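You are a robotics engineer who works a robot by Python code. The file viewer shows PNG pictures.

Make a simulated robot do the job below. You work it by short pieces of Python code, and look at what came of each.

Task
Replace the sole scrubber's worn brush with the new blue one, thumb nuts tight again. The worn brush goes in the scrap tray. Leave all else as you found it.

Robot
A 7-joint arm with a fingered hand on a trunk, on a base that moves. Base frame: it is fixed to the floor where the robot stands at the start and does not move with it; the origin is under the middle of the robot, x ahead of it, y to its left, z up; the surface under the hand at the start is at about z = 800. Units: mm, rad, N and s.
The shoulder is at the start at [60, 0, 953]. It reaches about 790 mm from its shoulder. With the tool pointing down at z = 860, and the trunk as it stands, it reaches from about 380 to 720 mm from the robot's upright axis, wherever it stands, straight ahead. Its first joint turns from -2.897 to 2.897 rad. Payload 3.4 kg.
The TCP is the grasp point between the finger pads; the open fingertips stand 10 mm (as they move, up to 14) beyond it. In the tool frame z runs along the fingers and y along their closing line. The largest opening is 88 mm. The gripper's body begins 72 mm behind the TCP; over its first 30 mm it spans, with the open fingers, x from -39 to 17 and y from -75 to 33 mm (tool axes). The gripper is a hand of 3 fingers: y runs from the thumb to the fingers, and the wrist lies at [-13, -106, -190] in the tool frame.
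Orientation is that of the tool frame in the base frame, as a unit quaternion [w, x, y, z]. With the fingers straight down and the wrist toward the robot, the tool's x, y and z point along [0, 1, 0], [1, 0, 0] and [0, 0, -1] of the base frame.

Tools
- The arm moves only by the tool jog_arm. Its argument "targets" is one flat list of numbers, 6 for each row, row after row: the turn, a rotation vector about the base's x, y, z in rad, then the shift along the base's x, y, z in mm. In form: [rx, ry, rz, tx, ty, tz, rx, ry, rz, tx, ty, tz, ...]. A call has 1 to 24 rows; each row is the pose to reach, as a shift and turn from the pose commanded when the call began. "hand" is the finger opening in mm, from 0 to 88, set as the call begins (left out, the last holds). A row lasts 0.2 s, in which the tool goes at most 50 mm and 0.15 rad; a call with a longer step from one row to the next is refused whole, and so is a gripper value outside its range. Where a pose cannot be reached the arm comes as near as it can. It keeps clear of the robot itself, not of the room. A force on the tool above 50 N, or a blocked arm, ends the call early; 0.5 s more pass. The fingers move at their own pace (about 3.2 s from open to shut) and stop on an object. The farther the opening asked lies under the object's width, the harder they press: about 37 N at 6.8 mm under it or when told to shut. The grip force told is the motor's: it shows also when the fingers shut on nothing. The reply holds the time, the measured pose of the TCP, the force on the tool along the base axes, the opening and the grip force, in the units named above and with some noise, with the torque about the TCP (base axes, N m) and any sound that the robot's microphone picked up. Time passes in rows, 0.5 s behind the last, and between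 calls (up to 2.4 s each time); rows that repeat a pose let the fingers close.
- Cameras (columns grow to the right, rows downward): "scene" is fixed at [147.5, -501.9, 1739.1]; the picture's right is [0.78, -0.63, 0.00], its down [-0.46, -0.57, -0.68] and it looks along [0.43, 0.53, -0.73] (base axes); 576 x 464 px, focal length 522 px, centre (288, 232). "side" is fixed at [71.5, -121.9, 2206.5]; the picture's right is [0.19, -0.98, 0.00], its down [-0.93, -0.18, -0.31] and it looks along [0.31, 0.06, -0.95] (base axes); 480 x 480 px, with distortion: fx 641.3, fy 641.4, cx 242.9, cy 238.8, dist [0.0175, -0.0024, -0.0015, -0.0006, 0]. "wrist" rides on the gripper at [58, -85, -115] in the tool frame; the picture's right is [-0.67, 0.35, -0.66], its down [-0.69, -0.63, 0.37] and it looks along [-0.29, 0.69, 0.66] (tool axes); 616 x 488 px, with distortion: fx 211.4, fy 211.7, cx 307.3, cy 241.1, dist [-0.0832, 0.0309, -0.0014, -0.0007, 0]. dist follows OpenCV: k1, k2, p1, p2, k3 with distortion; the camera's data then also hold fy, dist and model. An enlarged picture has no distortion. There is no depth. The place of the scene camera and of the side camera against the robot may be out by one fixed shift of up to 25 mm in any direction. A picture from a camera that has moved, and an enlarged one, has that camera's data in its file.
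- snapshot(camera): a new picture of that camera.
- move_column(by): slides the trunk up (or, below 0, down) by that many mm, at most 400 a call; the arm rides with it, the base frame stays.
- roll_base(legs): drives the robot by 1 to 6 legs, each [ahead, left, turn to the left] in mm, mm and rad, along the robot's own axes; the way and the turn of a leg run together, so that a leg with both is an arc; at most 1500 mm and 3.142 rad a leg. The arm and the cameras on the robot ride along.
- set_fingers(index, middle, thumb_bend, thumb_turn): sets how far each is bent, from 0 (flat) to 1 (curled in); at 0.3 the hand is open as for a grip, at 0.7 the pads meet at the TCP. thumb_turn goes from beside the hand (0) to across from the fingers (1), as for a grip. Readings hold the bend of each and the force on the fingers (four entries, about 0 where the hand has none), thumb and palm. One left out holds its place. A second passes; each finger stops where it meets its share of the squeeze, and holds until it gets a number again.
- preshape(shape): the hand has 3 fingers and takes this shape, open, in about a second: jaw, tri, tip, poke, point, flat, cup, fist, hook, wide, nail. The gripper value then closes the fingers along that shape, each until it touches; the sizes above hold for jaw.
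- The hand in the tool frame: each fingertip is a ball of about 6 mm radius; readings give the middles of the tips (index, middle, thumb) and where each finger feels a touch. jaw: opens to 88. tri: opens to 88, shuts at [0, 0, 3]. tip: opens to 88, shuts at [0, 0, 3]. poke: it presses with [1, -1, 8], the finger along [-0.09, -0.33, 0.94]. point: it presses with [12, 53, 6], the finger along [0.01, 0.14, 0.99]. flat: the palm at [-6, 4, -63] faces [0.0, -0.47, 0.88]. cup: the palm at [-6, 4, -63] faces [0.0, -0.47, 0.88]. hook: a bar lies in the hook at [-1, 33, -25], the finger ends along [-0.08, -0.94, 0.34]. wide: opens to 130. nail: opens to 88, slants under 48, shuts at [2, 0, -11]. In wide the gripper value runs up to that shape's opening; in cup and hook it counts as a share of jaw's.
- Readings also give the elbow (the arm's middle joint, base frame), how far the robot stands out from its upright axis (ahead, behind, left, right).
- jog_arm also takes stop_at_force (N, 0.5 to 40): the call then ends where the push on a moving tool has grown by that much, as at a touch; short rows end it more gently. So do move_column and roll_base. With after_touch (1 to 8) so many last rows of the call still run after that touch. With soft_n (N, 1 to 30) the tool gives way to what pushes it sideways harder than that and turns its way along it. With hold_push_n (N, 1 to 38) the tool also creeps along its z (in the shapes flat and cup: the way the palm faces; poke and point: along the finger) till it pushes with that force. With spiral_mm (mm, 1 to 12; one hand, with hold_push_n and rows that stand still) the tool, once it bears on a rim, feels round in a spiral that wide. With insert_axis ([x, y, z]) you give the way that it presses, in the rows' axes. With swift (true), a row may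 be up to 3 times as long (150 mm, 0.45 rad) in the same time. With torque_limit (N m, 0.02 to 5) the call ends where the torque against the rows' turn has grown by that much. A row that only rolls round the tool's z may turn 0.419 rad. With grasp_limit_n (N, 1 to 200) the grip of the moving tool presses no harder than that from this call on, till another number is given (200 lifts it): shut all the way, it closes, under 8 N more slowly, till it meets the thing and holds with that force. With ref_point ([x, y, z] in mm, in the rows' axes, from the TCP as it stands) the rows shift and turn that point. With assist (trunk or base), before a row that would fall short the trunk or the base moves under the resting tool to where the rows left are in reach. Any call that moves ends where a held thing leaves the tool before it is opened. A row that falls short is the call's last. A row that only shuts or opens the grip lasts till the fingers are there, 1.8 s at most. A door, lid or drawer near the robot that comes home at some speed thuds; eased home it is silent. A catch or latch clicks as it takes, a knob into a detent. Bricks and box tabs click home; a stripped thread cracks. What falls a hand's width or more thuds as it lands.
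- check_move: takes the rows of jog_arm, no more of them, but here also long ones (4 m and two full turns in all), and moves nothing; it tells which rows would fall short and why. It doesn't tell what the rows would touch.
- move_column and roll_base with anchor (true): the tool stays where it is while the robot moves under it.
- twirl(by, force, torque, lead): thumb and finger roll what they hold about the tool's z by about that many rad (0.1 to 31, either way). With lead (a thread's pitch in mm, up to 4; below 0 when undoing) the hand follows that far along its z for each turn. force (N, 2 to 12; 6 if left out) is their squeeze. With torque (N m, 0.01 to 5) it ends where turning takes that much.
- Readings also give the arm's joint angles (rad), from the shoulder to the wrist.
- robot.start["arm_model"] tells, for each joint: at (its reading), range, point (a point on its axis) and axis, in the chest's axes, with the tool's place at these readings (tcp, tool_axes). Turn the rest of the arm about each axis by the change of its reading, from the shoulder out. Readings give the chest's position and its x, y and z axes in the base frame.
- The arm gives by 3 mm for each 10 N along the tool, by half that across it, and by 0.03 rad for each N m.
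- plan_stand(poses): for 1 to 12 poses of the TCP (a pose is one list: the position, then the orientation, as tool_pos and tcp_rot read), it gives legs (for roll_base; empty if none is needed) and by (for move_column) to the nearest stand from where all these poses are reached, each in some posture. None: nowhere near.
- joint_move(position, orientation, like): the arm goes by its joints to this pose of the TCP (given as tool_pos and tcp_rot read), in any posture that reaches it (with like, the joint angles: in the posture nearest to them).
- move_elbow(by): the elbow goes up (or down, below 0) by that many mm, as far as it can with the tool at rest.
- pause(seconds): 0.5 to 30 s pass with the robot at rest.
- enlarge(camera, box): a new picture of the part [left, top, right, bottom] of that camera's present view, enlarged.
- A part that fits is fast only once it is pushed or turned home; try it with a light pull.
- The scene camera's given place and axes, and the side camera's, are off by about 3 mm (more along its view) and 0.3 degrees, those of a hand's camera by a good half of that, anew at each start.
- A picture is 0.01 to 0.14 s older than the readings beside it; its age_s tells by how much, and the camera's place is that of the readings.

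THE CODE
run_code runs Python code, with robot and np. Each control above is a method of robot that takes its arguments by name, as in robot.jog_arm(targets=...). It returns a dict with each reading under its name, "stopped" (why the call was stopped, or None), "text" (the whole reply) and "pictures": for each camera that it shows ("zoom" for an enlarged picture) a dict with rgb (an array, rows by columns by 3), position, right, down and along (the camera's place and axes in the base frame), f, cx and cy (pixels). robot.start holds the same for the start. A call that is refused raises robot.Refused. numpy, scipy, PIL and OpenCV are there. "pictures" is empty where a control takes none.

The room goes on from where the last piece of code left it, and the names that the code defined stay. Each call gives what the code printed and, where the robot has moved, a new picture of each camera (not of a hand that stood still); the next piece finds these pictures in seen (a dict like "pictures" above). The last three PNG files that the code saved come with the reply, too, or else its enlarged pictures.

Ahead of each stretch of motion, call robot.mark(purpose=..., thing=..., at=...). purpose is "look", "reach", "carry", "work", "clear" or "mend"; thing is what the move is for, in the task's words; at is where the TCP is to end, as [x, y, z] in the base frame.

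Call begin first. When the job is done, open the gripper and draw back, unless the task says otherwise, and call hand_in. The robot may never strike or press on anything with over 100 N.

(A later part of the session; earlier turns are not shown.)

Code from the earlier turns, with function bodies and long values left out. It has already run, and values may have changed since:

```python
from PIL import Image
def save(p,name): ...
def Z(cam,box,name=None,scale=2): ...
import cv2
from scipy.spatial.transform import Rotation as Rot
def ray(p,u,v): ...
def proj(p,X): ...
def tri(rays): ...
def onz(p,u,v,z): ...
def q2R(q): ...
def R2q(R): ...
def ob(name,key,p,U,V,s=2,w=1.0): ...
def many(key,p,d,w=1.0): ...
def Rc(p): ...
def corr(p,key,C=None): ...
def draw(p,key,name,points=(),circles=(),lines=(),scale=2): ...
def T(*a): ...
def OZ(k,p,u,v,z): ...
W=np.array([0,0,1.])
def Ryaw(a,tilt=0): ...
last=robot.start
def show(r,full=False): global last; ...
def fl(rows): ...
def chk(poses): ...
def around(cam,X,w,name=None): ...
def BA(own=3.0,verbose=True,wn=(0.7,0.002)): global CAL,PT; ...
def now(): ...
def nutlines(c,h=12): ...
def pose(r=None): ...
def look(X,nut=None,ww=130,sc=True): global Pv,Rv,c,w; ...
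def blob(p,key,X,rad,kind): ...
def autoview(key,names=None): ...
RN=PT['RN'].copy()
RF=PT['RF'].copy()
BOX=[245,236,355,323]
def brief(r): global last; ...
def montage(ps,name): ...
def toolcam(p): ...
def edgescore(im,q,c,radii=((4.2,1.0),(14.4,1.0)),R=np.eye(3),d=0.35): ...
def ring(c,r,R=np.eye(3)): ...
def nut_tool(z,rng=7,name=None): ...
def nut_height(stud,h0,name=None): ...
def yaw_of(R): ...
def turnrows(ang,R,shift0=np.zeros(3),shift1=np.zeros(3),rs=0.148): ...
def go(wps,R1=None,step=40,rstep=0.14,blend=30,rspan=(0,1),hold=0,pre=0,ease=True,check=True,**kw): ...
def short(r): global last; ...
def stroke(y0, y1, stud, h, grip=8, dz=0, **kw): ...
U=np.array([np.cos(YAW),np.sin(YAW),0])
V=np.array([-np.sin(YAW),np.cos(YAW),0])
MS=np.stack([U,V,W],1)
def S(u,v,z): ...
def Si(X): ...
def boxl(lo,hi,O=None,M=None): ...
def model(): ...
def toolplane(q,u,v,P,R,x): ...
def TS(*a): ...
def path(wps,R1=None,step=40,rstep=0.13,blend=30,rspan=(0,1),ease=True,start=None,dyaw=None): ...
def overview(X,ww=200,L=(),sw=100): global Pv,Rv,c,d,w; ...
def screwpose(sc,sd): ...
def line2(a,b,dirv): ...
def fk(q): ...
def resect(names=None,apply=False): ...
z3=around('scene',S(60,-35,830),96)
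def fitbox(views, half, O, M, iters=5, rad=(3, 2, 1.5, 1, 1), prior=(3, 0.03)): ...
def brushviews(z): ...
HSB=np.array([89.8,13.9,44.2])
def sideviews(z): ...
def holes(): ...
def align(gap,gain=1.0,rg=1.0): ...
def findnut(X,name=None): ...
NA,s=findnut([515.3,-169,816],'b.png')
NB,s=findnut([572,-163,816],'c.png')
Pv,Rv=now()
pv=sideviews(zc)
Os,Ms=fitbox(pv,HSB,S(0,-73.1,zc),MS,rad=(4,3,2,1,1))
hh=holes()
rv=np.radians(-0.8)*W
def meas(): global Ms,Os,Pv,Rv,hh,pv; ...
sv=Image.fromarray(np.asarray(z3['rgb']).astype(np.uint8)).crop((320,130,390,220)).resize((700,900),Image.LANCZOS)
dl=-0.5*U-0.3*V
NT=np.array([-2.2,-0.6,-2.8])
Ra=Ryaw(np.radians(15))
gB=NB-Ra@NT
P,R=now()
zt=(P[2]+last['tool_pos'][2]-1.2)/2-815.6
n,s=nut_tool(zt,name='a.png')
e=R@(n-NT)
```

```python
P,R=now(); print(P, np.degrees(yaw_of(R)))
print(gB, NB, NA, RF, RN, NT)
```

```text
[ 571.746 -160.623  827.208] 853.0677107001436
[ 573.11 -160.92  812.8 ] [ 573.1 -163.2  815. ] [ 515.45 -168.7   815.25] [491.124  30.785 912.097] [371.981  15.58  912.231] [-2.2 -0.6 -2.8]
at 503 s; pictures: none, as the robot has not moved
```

```python
look(NB,NB)
p=robot.snapshot(camera='scene')['pictures']['scene']
from PIL import Image
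Image.fromarray(np.asarray(p['rgb']).astype(np.uint8)).resize((1152,928)).save('c.png')
print(last['text'])
```

```text
vis pose [ 571.746 -160.623  827.208]
t: 503.3
tool_pos: [572.9, -162.2, 829.0]
tcp_rot: [-0.001, 0.609, 0.793, -0.002]
force: [-0.5, -0.4, 0.1]
moment: [0.01, -0.01, 0.02]
grip_width: 41.5
gripper_force: 0.0
shape: jaw
bend: [0.51, 0.51, 0.51, 1.0]
finger forces: [0.0, 0.0, 0.1, 0.0, 0.0, 0.0]
fingertips: [[4.9, 27.1, 2.8], [-9.5, 26.8, 2.8], [-0.4, -27.9, 3.5]]
joint angles: [0.473, 0.55, -0.066, 1.581, 0.759, 0.613, -1.201]
elbow: [217.2, -86.1, 1159.1]
joints allow a turn about the tool's z of: [2.443, -1.222]
trunk travel left (down, up): [-424.0, 166.0]
robot x, y, heading: [5.3, -35.3, 0.126]
stands out: [606.0, 250.0, 265.0, 276.0]
chest position: [4.4, -35.2, 951.9]
chest axes: [[0.992, 0.1265, 0.0002], [-0.1265, 0.992, -0.0001], [-0.0002, 0.0001, 1.0]]
at 503 s; pictures: a.png, b.png, c.png
```

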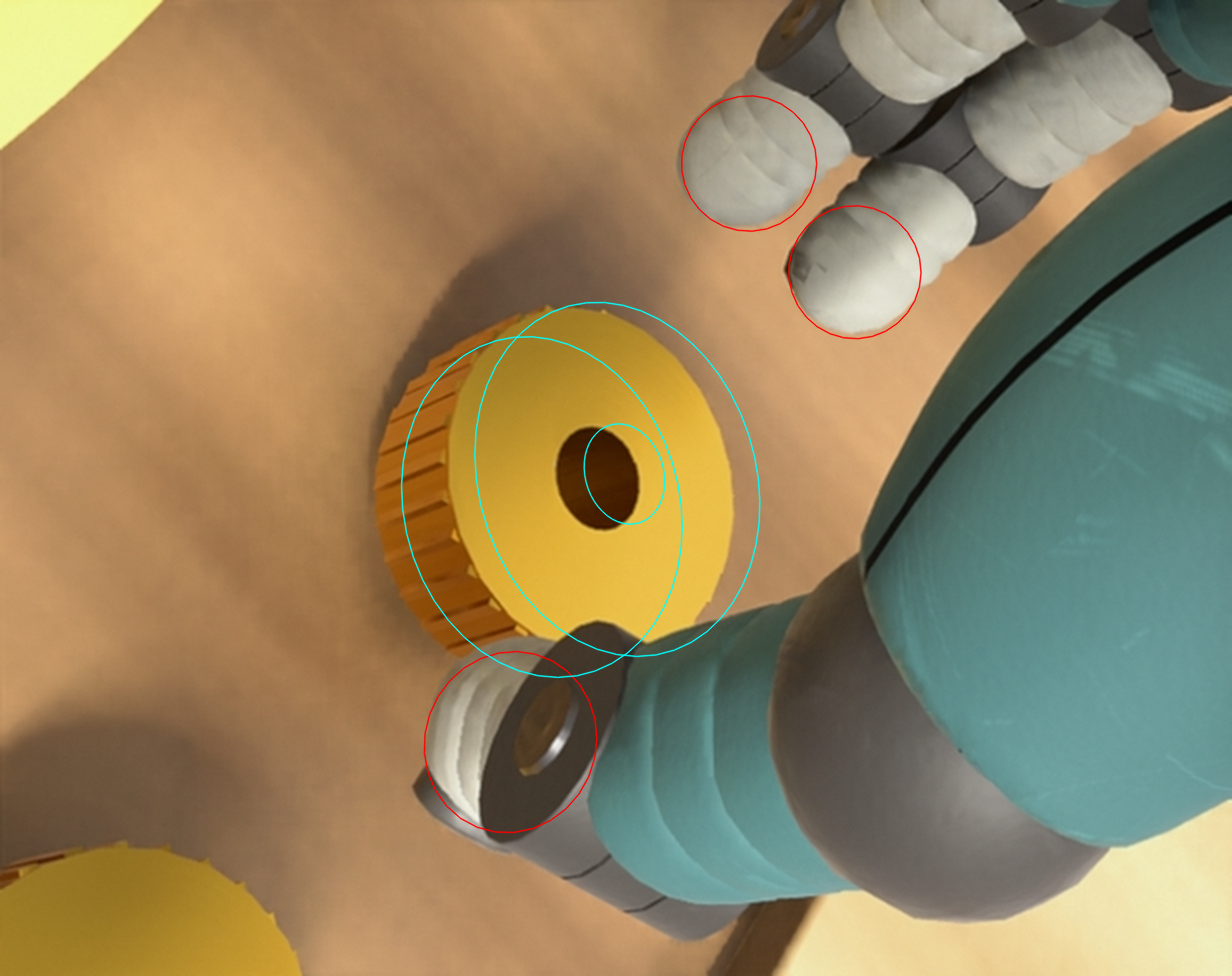

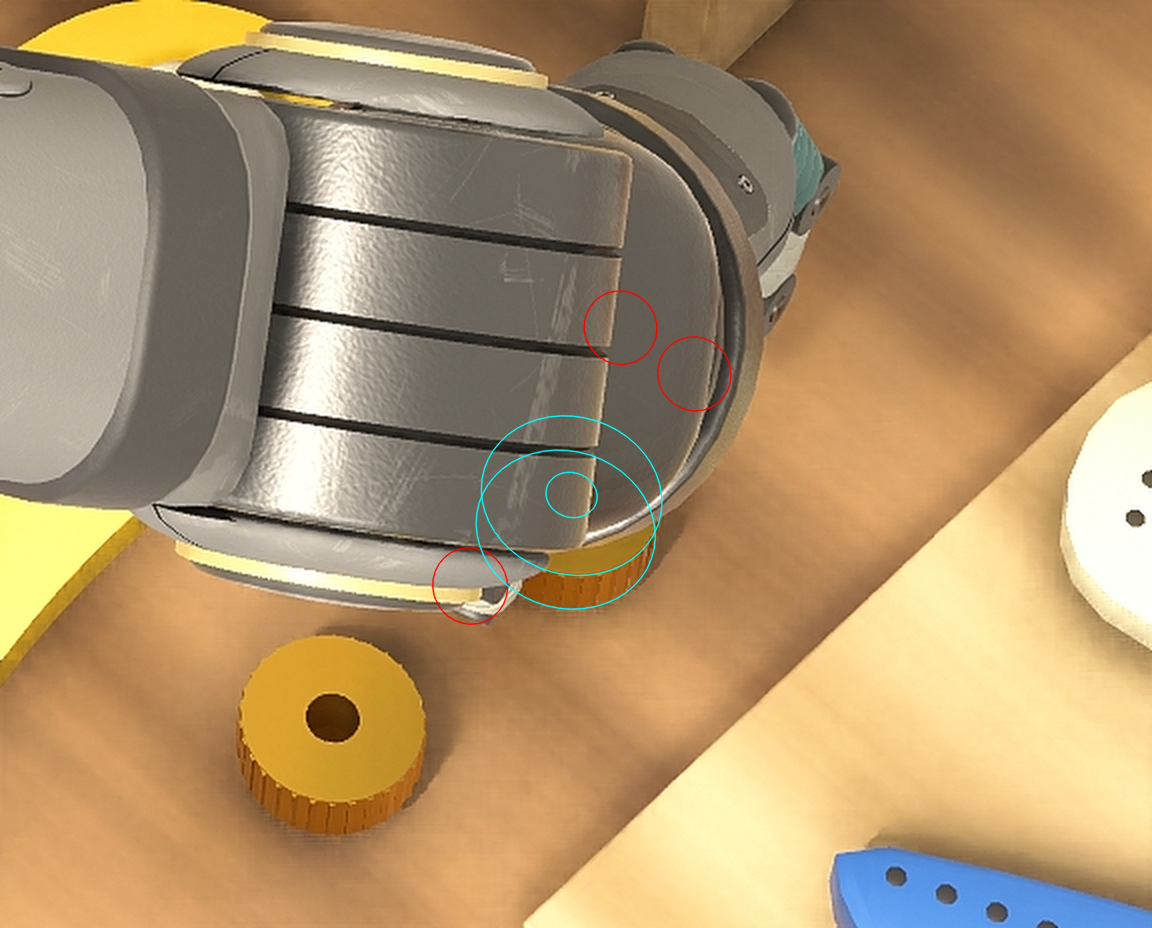

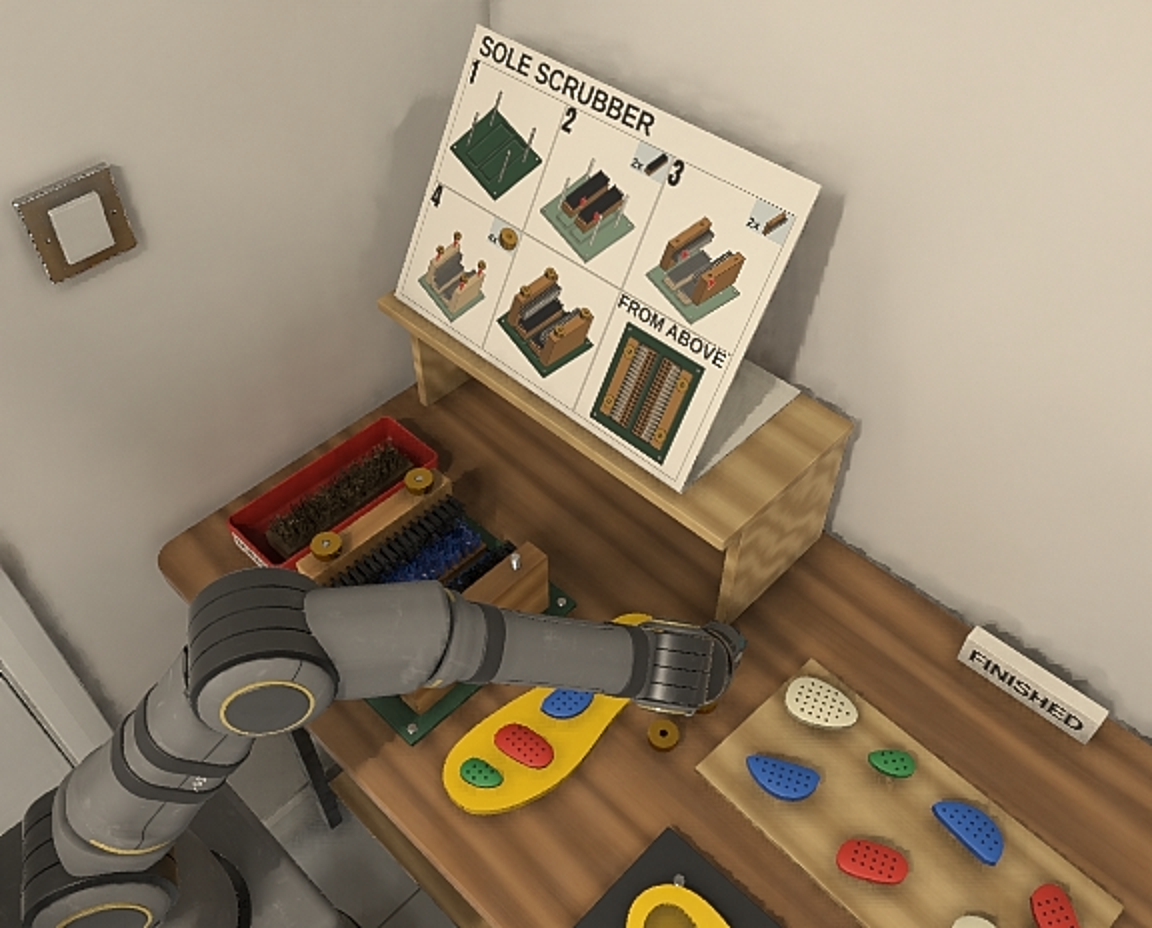

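```python
d=np.radians
def tcp_for(top,yaw): return np.array(top)-Ryaw(d(yaw))@NT
for yy in (110,120,130,135,140):
    print(yy,end=': ')
    chk([([540,-158,885],Ryaw(d(35))),([505,-60,945],Ryaw(d(80))),(tcp_for(RF+[0,0,28],yy),Ryaw(d(yy))),(tcp_for(RF+[0,0,4],yy),Ryaw(d(yy))),(tcp_for(RF+[0,0,4],60),Ryaw(d(60))),(tcp_for(RF+[0,0,4],yy-168),Ryaw(d(yy-168)))])
```

```text
110: every row is in reach
fingertips at the last pose, as now bent (base frame): [[512.0, 11.0, 913.0], [500.0, 4.0, 914.0], [479.0, 55.0, 914.0]]
120: every row is in reach
fingertips at the last pose, as now bent (base frame): [[515.0, 15.0, 913.0], [505.0, 6.0, 914.0], [475.0, 53.0, 914.0]]
130: every row is in reach
fingertips at the last pose, as now bent (base frame): [[518.0, 20.0, 913.0], [509.0, 9.0, 914.0], [471.0, 50.0, 914.0]]
135: every row is in reach
fingertips at the last pose, as now bent (base frame): [[518.0, 22.0, 913.0], [511.0, 10.0, 914.0], [470.0, 48.0, 914.0]]
140: every row is in reach
fingertips at the last pose, as now bent (base frame): [[519.0, 24.0, 913.0], [513.0, 12.0, 914.0], [468.0, 46.0, 914.0]]
at 503 s; pictures: scene, wrist, side
```

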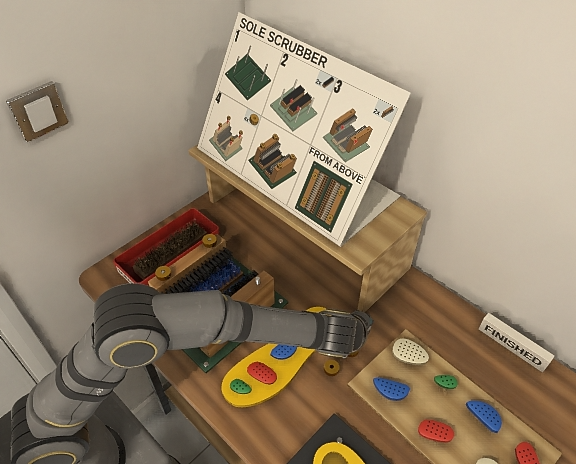

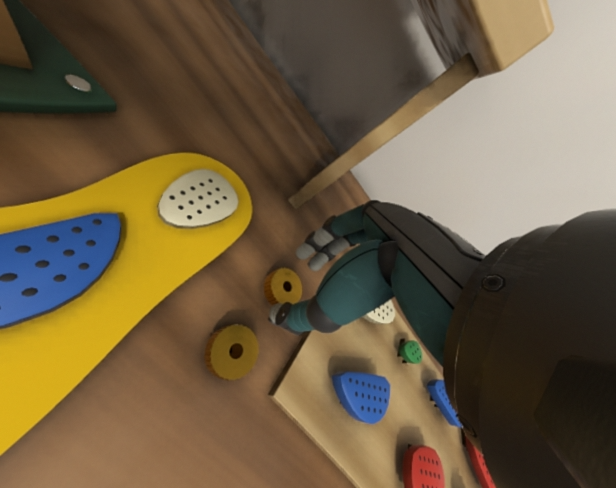

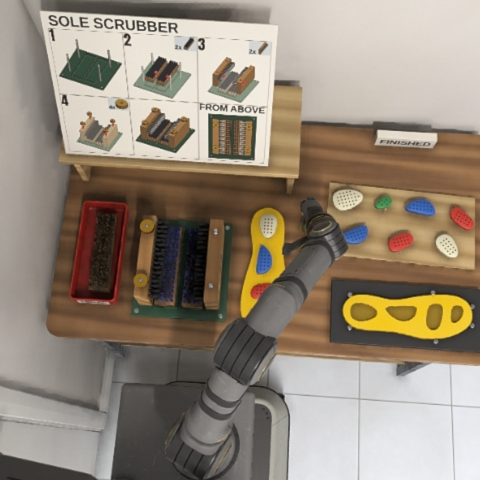

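```python
robot.mark(purpose='reach',thing='thumb nut',at=[571,-160,813])
ee=np.array([-0.7,0.8,-14.5])
rows=np.array([np.r_[0,0,0,ee*t] for t in (.35,.8,1)])
r=short(robot.jog_arm(targets=fl(rows)))
P,R=now();print(P)
n,s=nut_tool(P[2]-815.5,rng=5);print(n,s,R@(n-NT))
if np.linalg.norm((n-NT)[:2])<3:
    r=show(robot.jog_arm(targets=fl(np.zeros((1,6))),hand=0,grasp_limit_n=8))
    P,R=now();print(P);print(nut_tool(P[2]-815.5,rng=5,name='a.png'))
```

```text
t 504.3 pos [572.0, -159.6, 816.6] yaw 15 F [-0.5, 0.2, 0.4] M [-0.04, 0.02, -0.01] w 41.5 g 0.1 []
[ 574.29  -161.396  815.872]
[-3.    -0.8    0.372] 16.82064 [ 0.004 -0.82  -3.173]
t: 505.8 | tool_pos: [572.1, -159.7, 816.2] | tcp_rot: [-0.001, 0.609, 0.793, -0.002] | force: [0.9, -0.5, -0.4] | mean force: [0.18, 0.1, 0.27] | moment: [0.03, 0.01, -0.02] | grip_width: 21.1 | gripper_force: 7.6 | finger forces: [4.9, 2.3, 0.0, 0.0, 6.9, 0.0] | fingertips: [[4.3, 14.5, 3.4], [-9.4, 16.6, 2.2], [-0.2, -19.3, 2.5]] | touch: [[3.3, 10.8, 2.7], [-8.4, 11.6, 3.3], [-0.9, -15.2, 2.2]] | joint angles: [0.483, 0.569, -0.049, 1.595, 0.78, 0.581, -1.23] | elbow: [222.6, -85.6, 1152.3] | joints allow a turn about the tool's z of: [2.443, -1.222]
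[ 574.519 -161.409  815.599]
(array([-4.1  , -0.9  ,  0.099]), np.float32(14.609024))
at 506 s; pictures: scene, wrist, side, a.png
```

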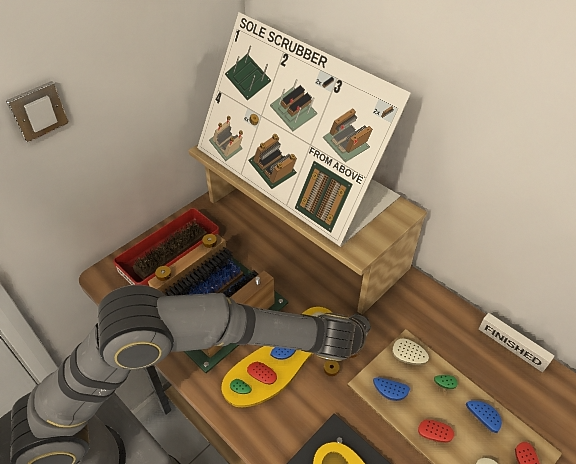

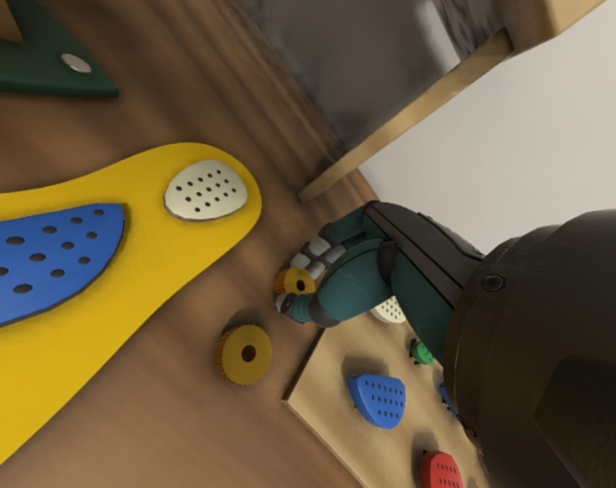

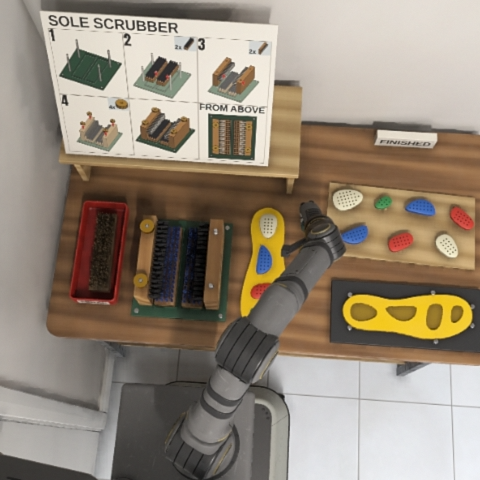

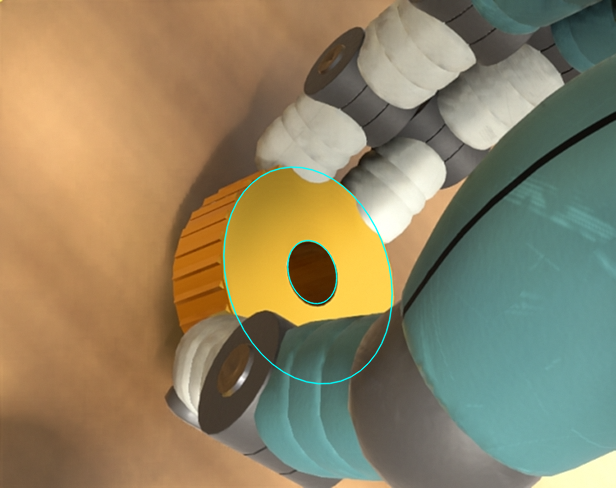

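```python
from scipy.optimize import minimize
def nut3(x0,name=None):
    p=Z('wrist',BOX);q=toolcam(p);im=cv2.GaussianBlur(np.asarray(p['rgb']).astype(np.float32),(0,0),1.2)
    out=[]
    cam=np.array(q['position'])
    for z in np.arange(x0[2]-4,x0[2]+4.1,1):
        b=cam+(np.array(x0)-cam)*(z-cam[2])/(x0[2]-cam[2])
        for g in (np.arange(-1.5,1.6,.5),np.arange(-.4,.41,.1)):
            s,a,c=max((edgescore(im,q,b+[a,c,0]),a,c) for a in g for c in g);b=b+[a,c,0]
        out.append((s,b))
    for s,b in out: print(round(float(s),2),b.round(2))
    s,b=max(out,key=lambda t:t[0])
    if name: draw(q,None,name,lines=[ring(b,4.2),ring(b,14.4),ring(b+[0,0,11],14.4)],scale=2)
    return b
nb=nut3([-4.1,-.9,.1],'a.png')
```

```text
14.2 [-2.34 -4.11 -3.9 ]
14.4 [-2.78 -3.28 -2.9 ]
14.55 [-3.12 -2.45 -1.9 ]
14.62 [-3.66 -1.63 -0.9 ]
14.63 [-4.1 -0.9  0.1]
14.47 [-4.54 -0.27  1.1 ]
14.08 [-5.08  0.35  2.1 ]
13.55 [-5.62  1.08  3.1 ]
13.04 [-6.26  1.71  4.1 ]
at 506 s; pictures: a.png
```

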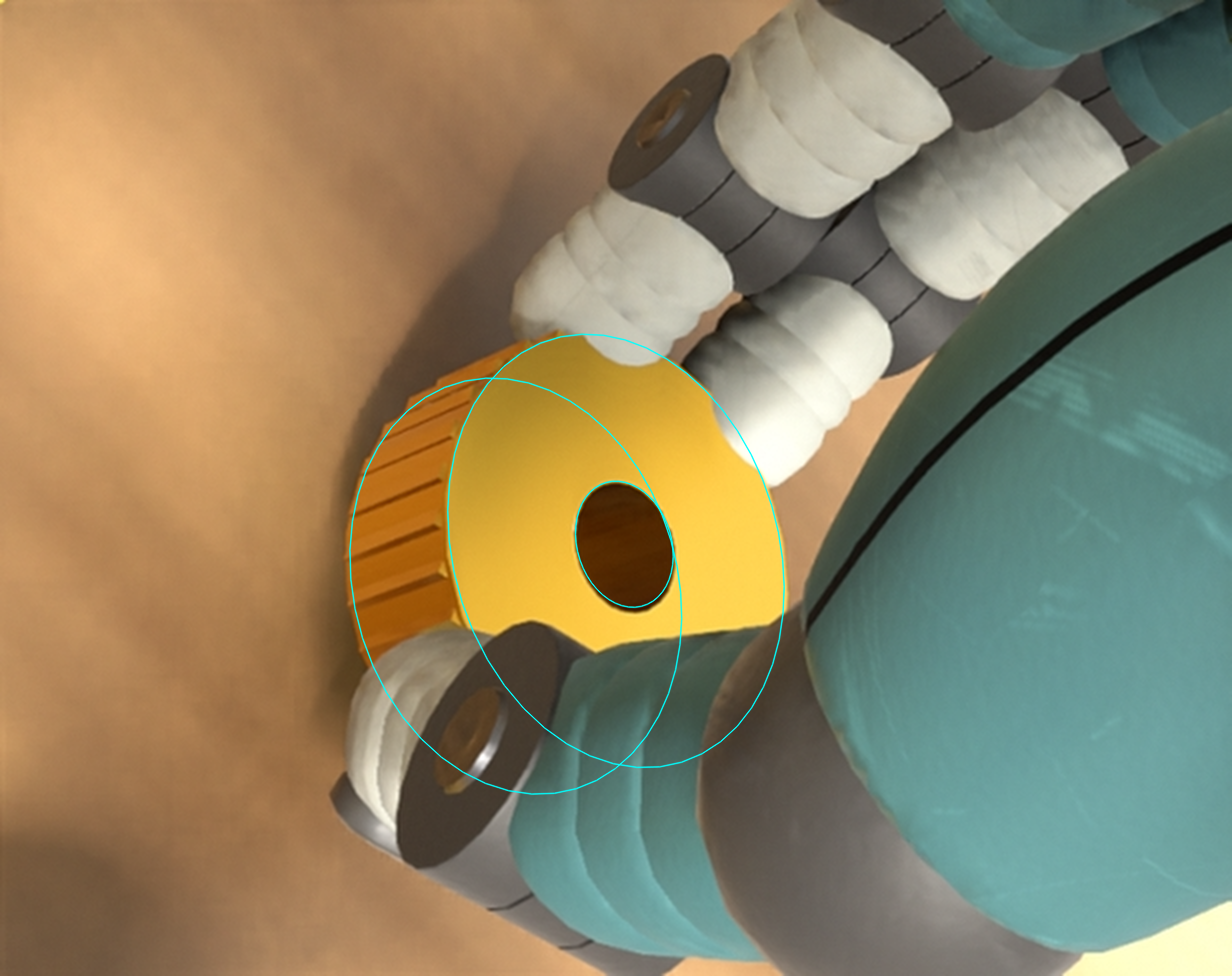

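```python
NT0=NT.copy()
nB=np.array([-3.6,-1.6,-0.9])
R1=Ryaw(d(135));tgt=RF+[0,0,23]-R1@nB
robot.mark(purpose='carry',thing='thumb nut',at=tgt.round().tolist())
r=short(robot.jog_arm(targets=fl(np.array([[0,0,0,0,0,4],[0,0,0,-1,0,12]]))))
n,s=nut_tool(-0.9,rng=5);print(n,s)
assert np.linalg.norm(n-nB)<1.5
r=go([[538,-158,885],[503,-60,948],tgt+[0,-8,10],tgt],R1,rspan=(0.05,0.93),blend=30)
P,R=now();print(P,yaw_of(R),tgt)
n,s=nut_tool(-0.9,rng=5);print(n,s,'nut',P+R@n,'stud',RF)
look(RF+[0,0,8],P+R@n,ww=110)
```

```text
t 506.9 pos [571.3, -159.0, 828.9] yaw 15 F [-0.4, 0.3, 0.0] M [-0.01, -0.03, 0.0] w 19.6 g 8.1 []
[-3.4 -1.9 -0.9] 14.142555
t: 511.1 | tool_pos: [485.8, 30.2, 935.4] | tcp_rot: [0.002, -0.382, 0.924, 0.001] | force: [0.9, -0.1, -0.5] | moment: [0.01, 0.0, 0.0] | grip_width: 19.6 | gripper_force: 8.1 | finger forces: [4.4, 2.5, 0.1, 0.0, 7.4, 0.1] | fingertips: [[6.1, 14.0, 4.3], [-9.4, 16.6, 2.2], [-0.2, -19.3, 2.5]] | touch: [[3.0, 9.7, 3.5], [-8.1, 12.2, 3.1], [-1.4, -14.5, 3.4]] | joint angles: [0.314, 0.714, 0.314, 0.993, 0.298, 1.874, -2.232] | elbow: [256.8, -55.2, 1127.3] | joints allow a turn about the tool's z of: [2.094, -0.175]
[485.076  29.953 935.335] 135.05595656159122 [487.447  29.371 934.197]
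[-3.3 -1.8 -0.9] 14.25905 nut [488.68   31.013 936.24 ] stud [491.124  30.785 912.097]
vis pose [485.076  29.953 935.335]
at 511 s; pictures: scene, wrist, side, a.png, b.png
```

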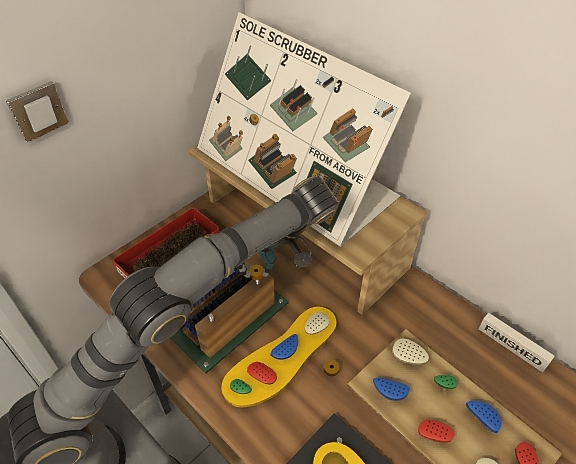

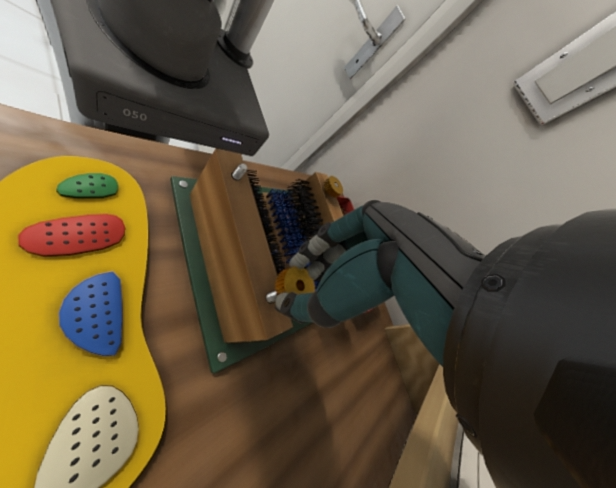

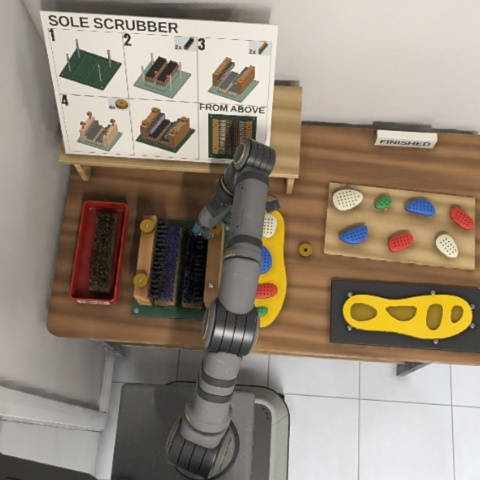

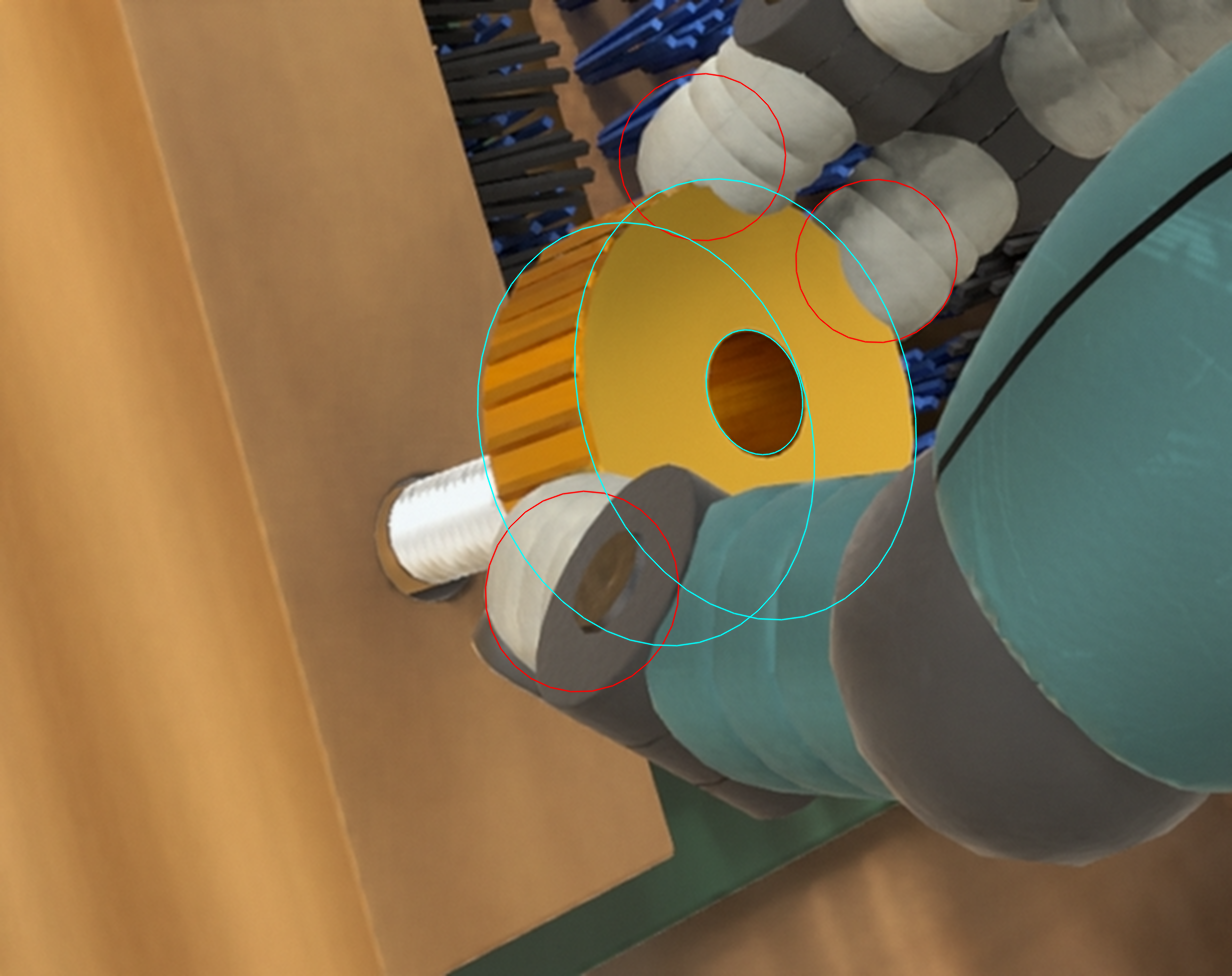

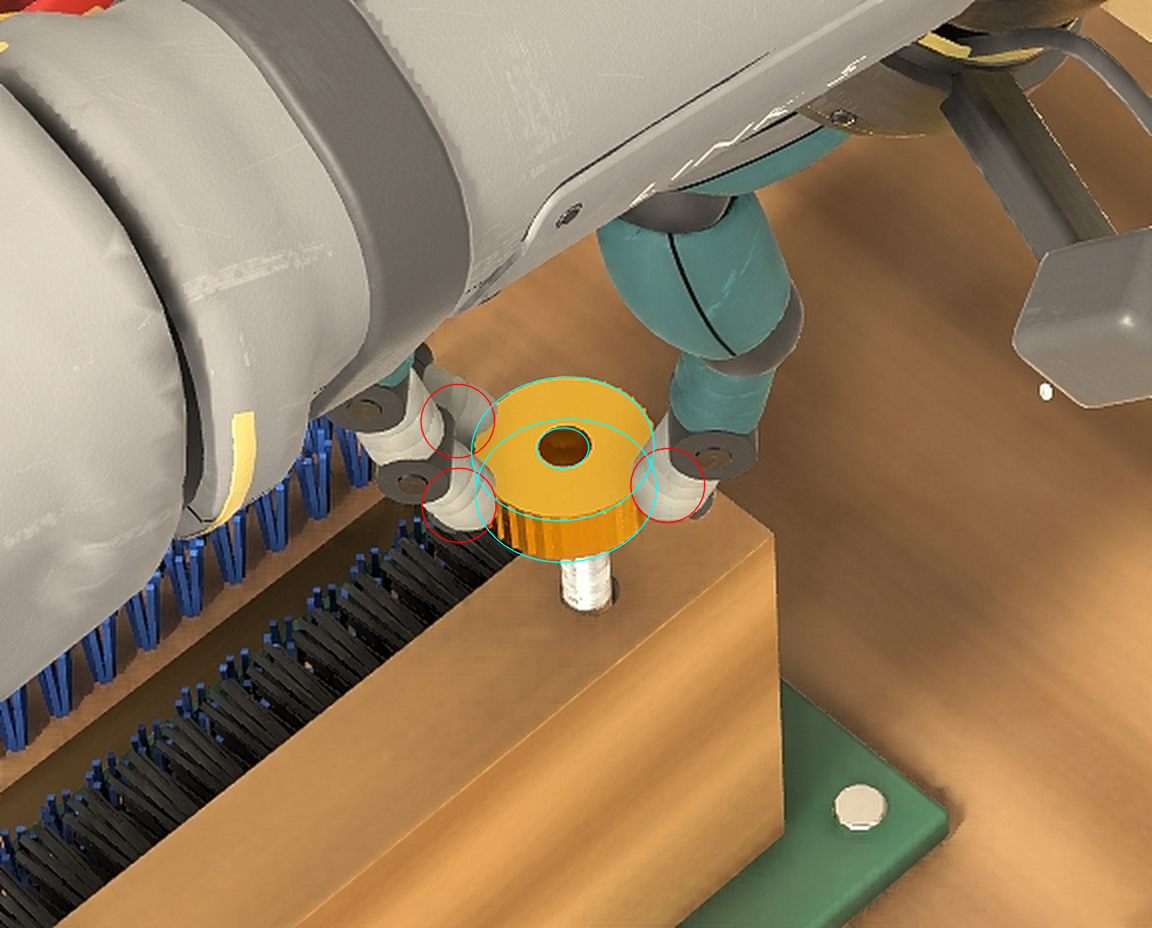

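```python
def nutpose(X0,stud,names=('a.png','b.png')):
    vs=[(around('wrist',X0-[0,0,10],110),'wrist'),(around('scene',X0-[0,0,10],96),'scene')]
    D=[(cv2.GaussianBlur(np.asarray(p['rgb']).astype(np.float32),(0,0),1.2 if k=='wrist' else .8),corr(p,k)) for p,k in vs]
    def sc(x):
        Rn=Rot.from_rotvec([x[3]/30,x[4]/30,0]).as_matrix()
        c=x[:3];cw=c+x[5]*np.array(D[0][1]['right'])*0+x[5]*ep
        return edgescore(D[0][0],D[0][1],cw,radii=((4.2,.6),(14.3,1.4)),R=Rn)+edgescore(D[1][0],D[1][1],c,radii=((4.2,.6),(14.3,1.4)),R=Rn)
    ep=np.cross(X0-D[0][1]['position'],X0-D[1][1]['position']);ep/=np.linalg.norm(ep)
    rs=np.random.RandomState(0);res=[]
    for k in range(14):
        x0=np.r_[X0,0,0,0]+(rs.randn(6)*[.5,.5,.5,1.5,1.5,.3] if k else 0)
        o=minimize(lambda x:-sc(x),x0,method='Nelder-Mead',options=dict(initial_simplex=np.vstack([x0,x0+np.eye(6)*.6]),xatol=.02,fatol=.002,maxfev=700))
        res.append((o.fun,o.x))
    res.sort(key=lambda t:t[0]);x=res[0][1]
    for f,xx in res[:3]: print(round(-f,2),xx[:3].round(2),'tilt deg',np.degrees(xx[3:5]/30).round(1),'epi',round(xx[5],2))
    Rn=Rot.from_rotvec([x[3]/30,x[4]/30,0]).as_matrix();c=x[:3]
    for (p,k),nm in zip(vs,names):
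        cc=c+(x[5]*ep if k=='wrist' else 0)
        L=[ring(cc,4.2,Rn),ring(cc,14.3,Rn),ring(cc-11*Rn[:,2],14.3,Rn),ring(stud,4),ring(stud-[0,0,16],4)]
        if nm: draw(p,k,nm,lines=L)
    return c,Rn
c,Rn=nutpose(P+R@n,RF)
print('bottom',c-16*Rn[:,2],'stud',RF)
```

```text
27.08 [488.76  30.6  937.19] tilt deg [-0.5 -1.9] epi 0.27
27.06 [488.76  30.64 937.15] tilt deg [-0.8 -2.1] epi 0.29
27.04 [488.77  30.63 937.14] tilt deg [-0.3 -1.5] epi 0.25
bottom [489.297  30.451 921.195] stud [491.124  30.785 912.097]
at 511 s; pictures: a.png, b.png
```

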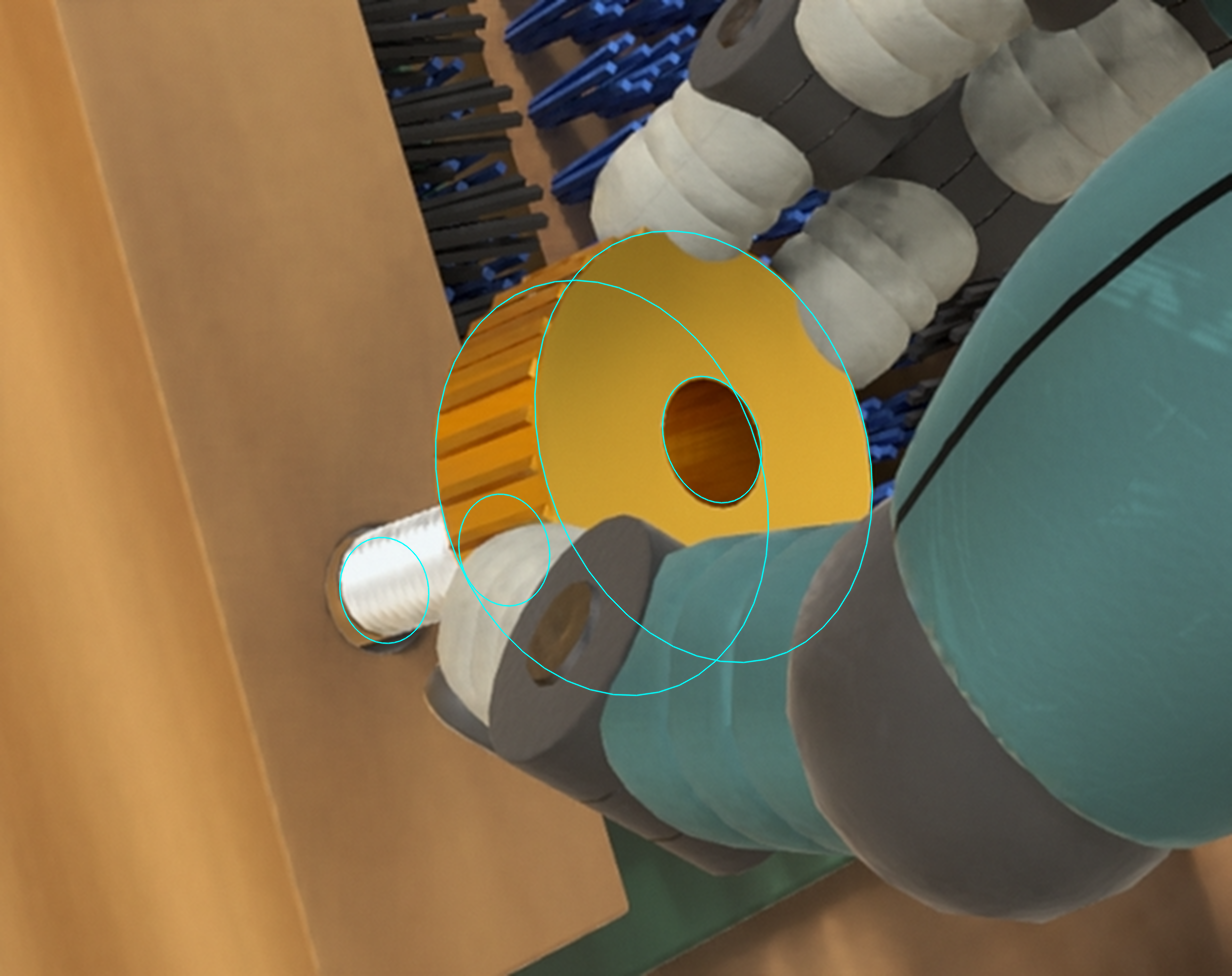

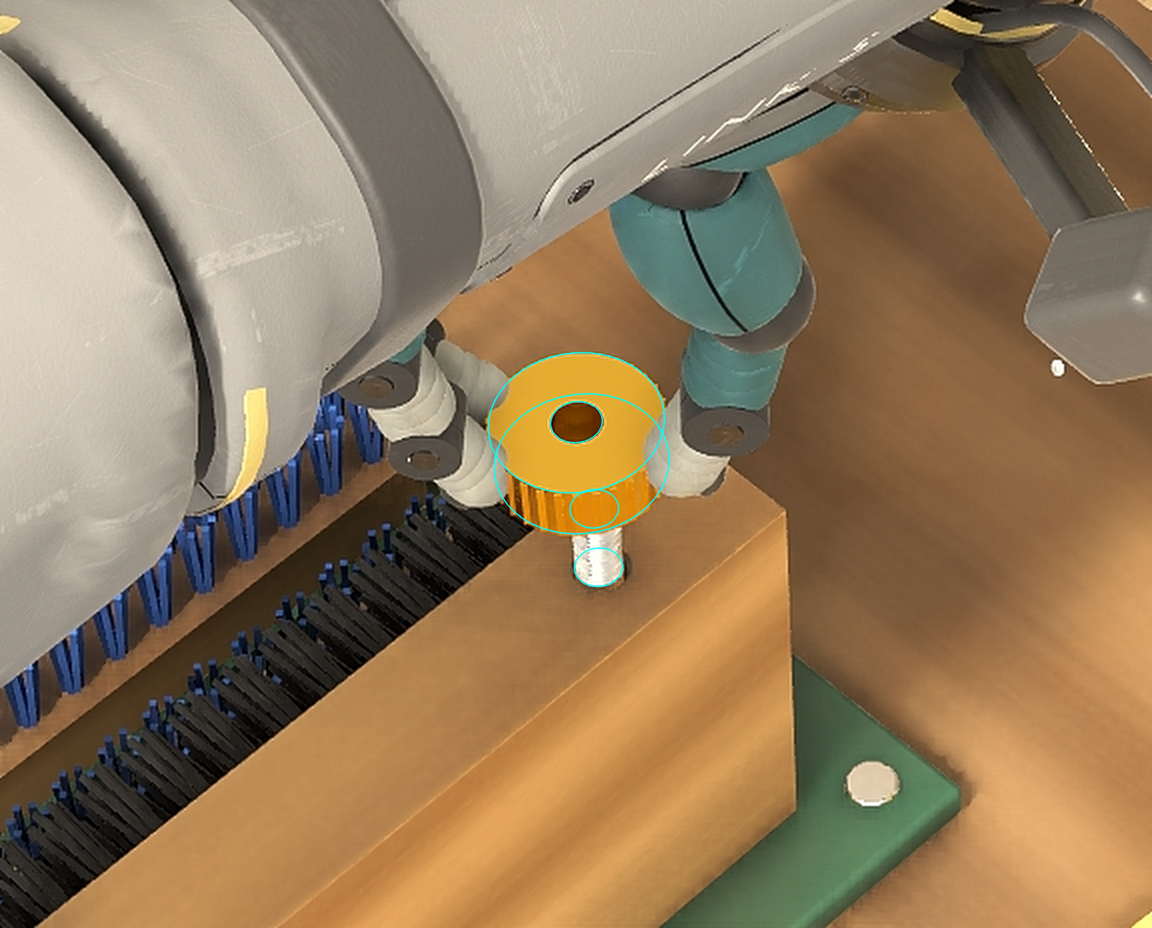

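```python
robot.mark(purpose='carry',thing='thumb nut',at=[488,30,916])
ee=np.array([1.5,0.3,-6.5])
r=short(robot.jog_arm(targets=fl(np.array([np.r_[0,0,0,ee*t] for t in (.5,1)]))))
P,R=now();n,s=nut_tool(-1.5,rng=5)
c,Rn=nutpose(P+R@n,RF);print('bottom',c-16*Rn[:,2],'stud',RF)
```

```text
t 512.0 pos [487.5, 30.7, 930.1] yaw 135 F [-0.4, 0.1, -0.7] M [0.03, 0.01, 0.02] w 19.6 g 7.7 []
27.69 [491.05  32.47 928.79] tilt deg [ 0.2 -1.6] epi 0.71
27.68 [491.05  32.48 928.78] tilt deg [-0.2 -1.5] epi 0.77
27.68 [491.11  32.56 928.63] tilt deg [ 0.3 -1.5] epi 0.63
bottom [491.499  32.514 912.8  ] stud [491.124  30.785 912.097]
at 512 s; pictures: scene, wrist, side, a.png, b.png
```

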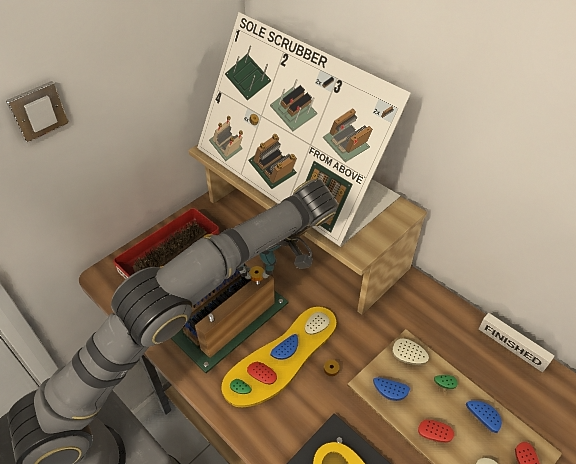

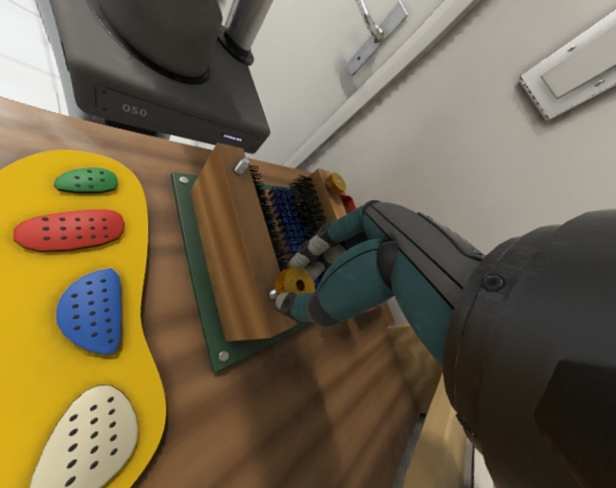

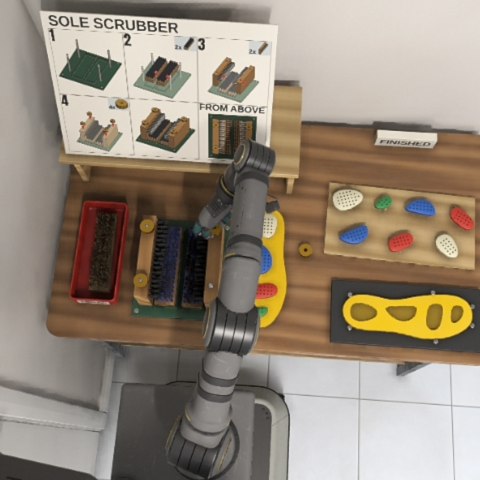

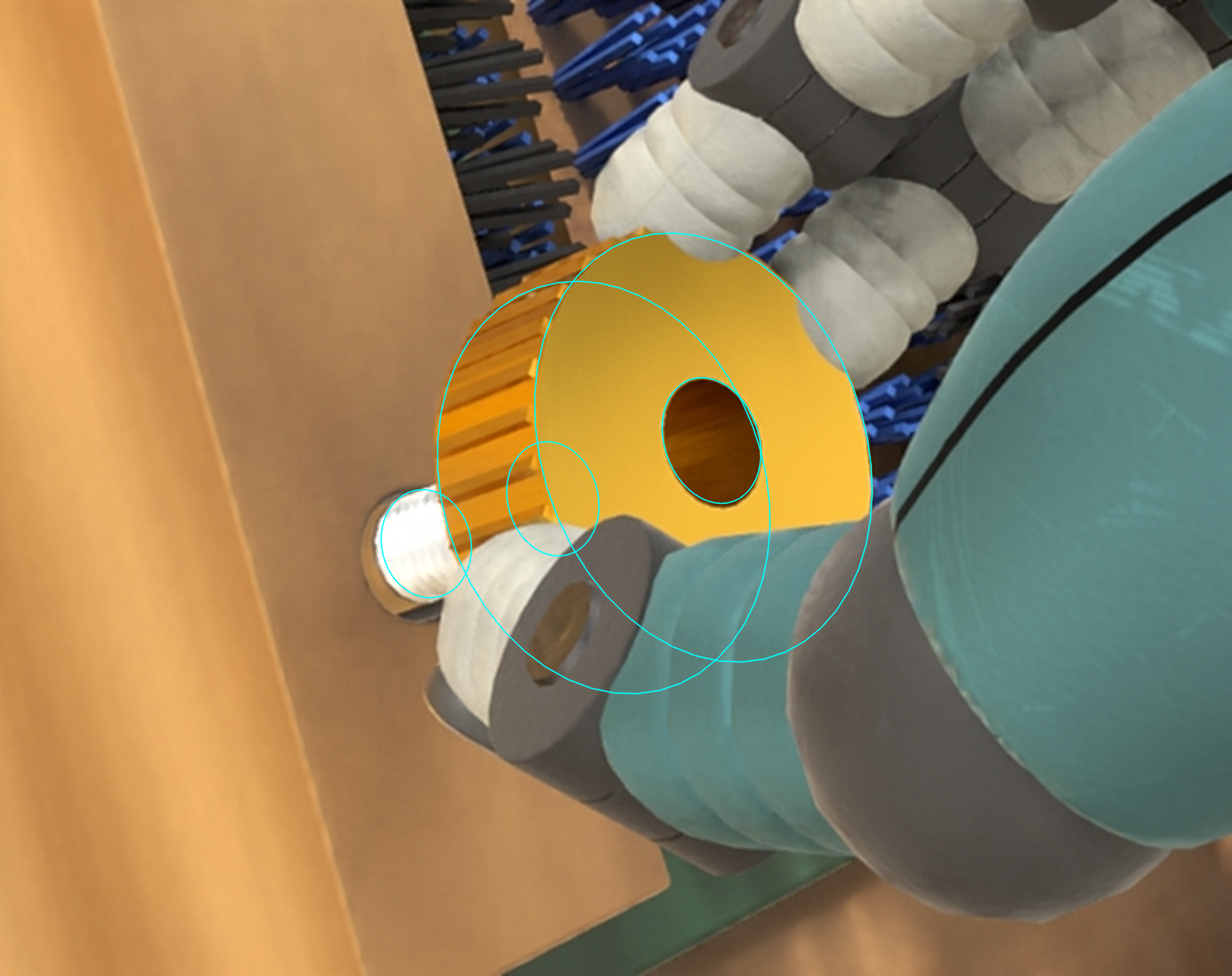

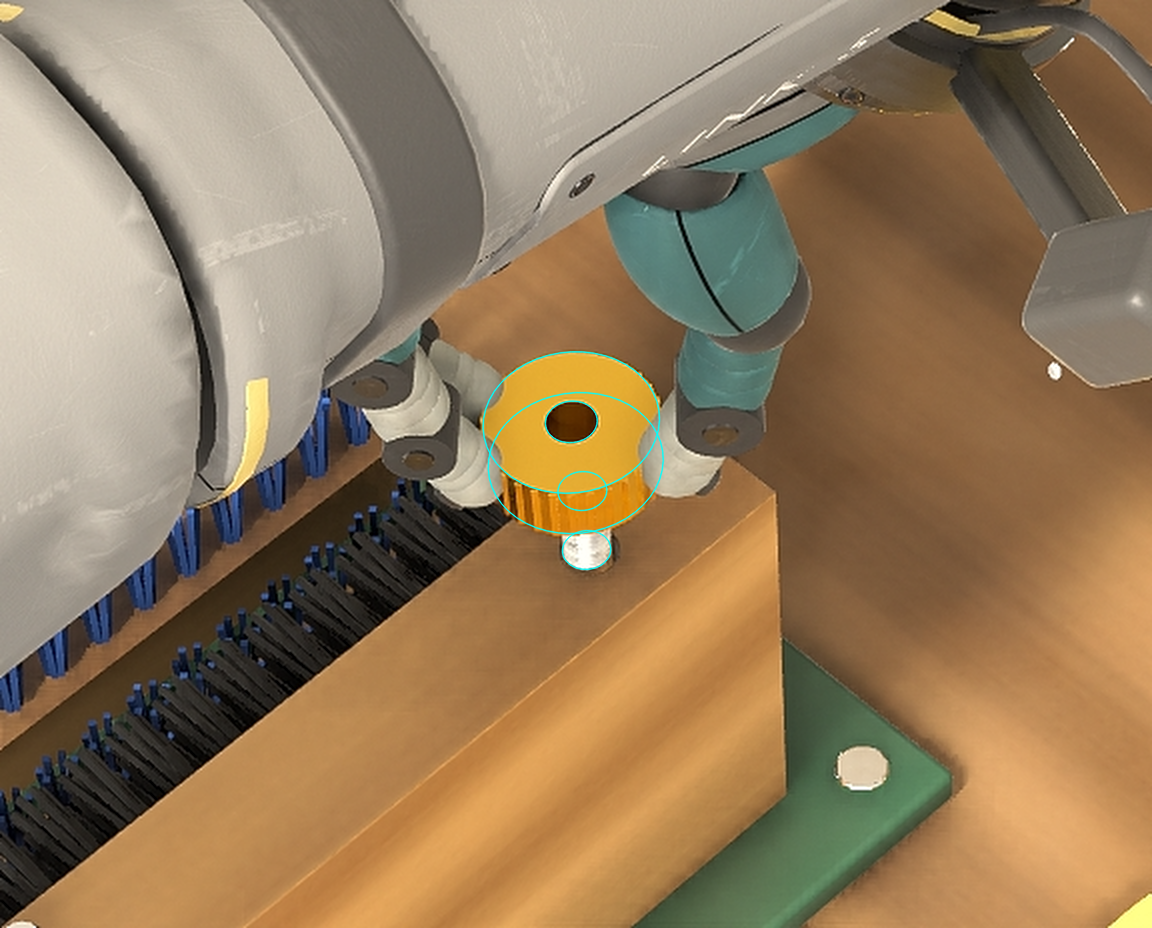

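```python
pw=around('wrist',RF-[0,0,16],103);ps=around('scene',RF-[0,0,16],96)
def crop(p,k,X,hw,nm,lines=()):
    draw(p,k,nm,lines=lines,scale=6);im=Image.open(nm);u,v=proj(corr(p,k),X)*6
    im.crop((int(u-hw*6),int(v-hw*6),int(u+hw*6),int(v+hw*6))).save(nm)
crop(pw,'wrist',RF-[0,0,16],60,'a.png');crop(ps,'scene',RF-[0,0,16],40,'b.png')
```

```text
at 512 s; pictures: a.png, b.png
```

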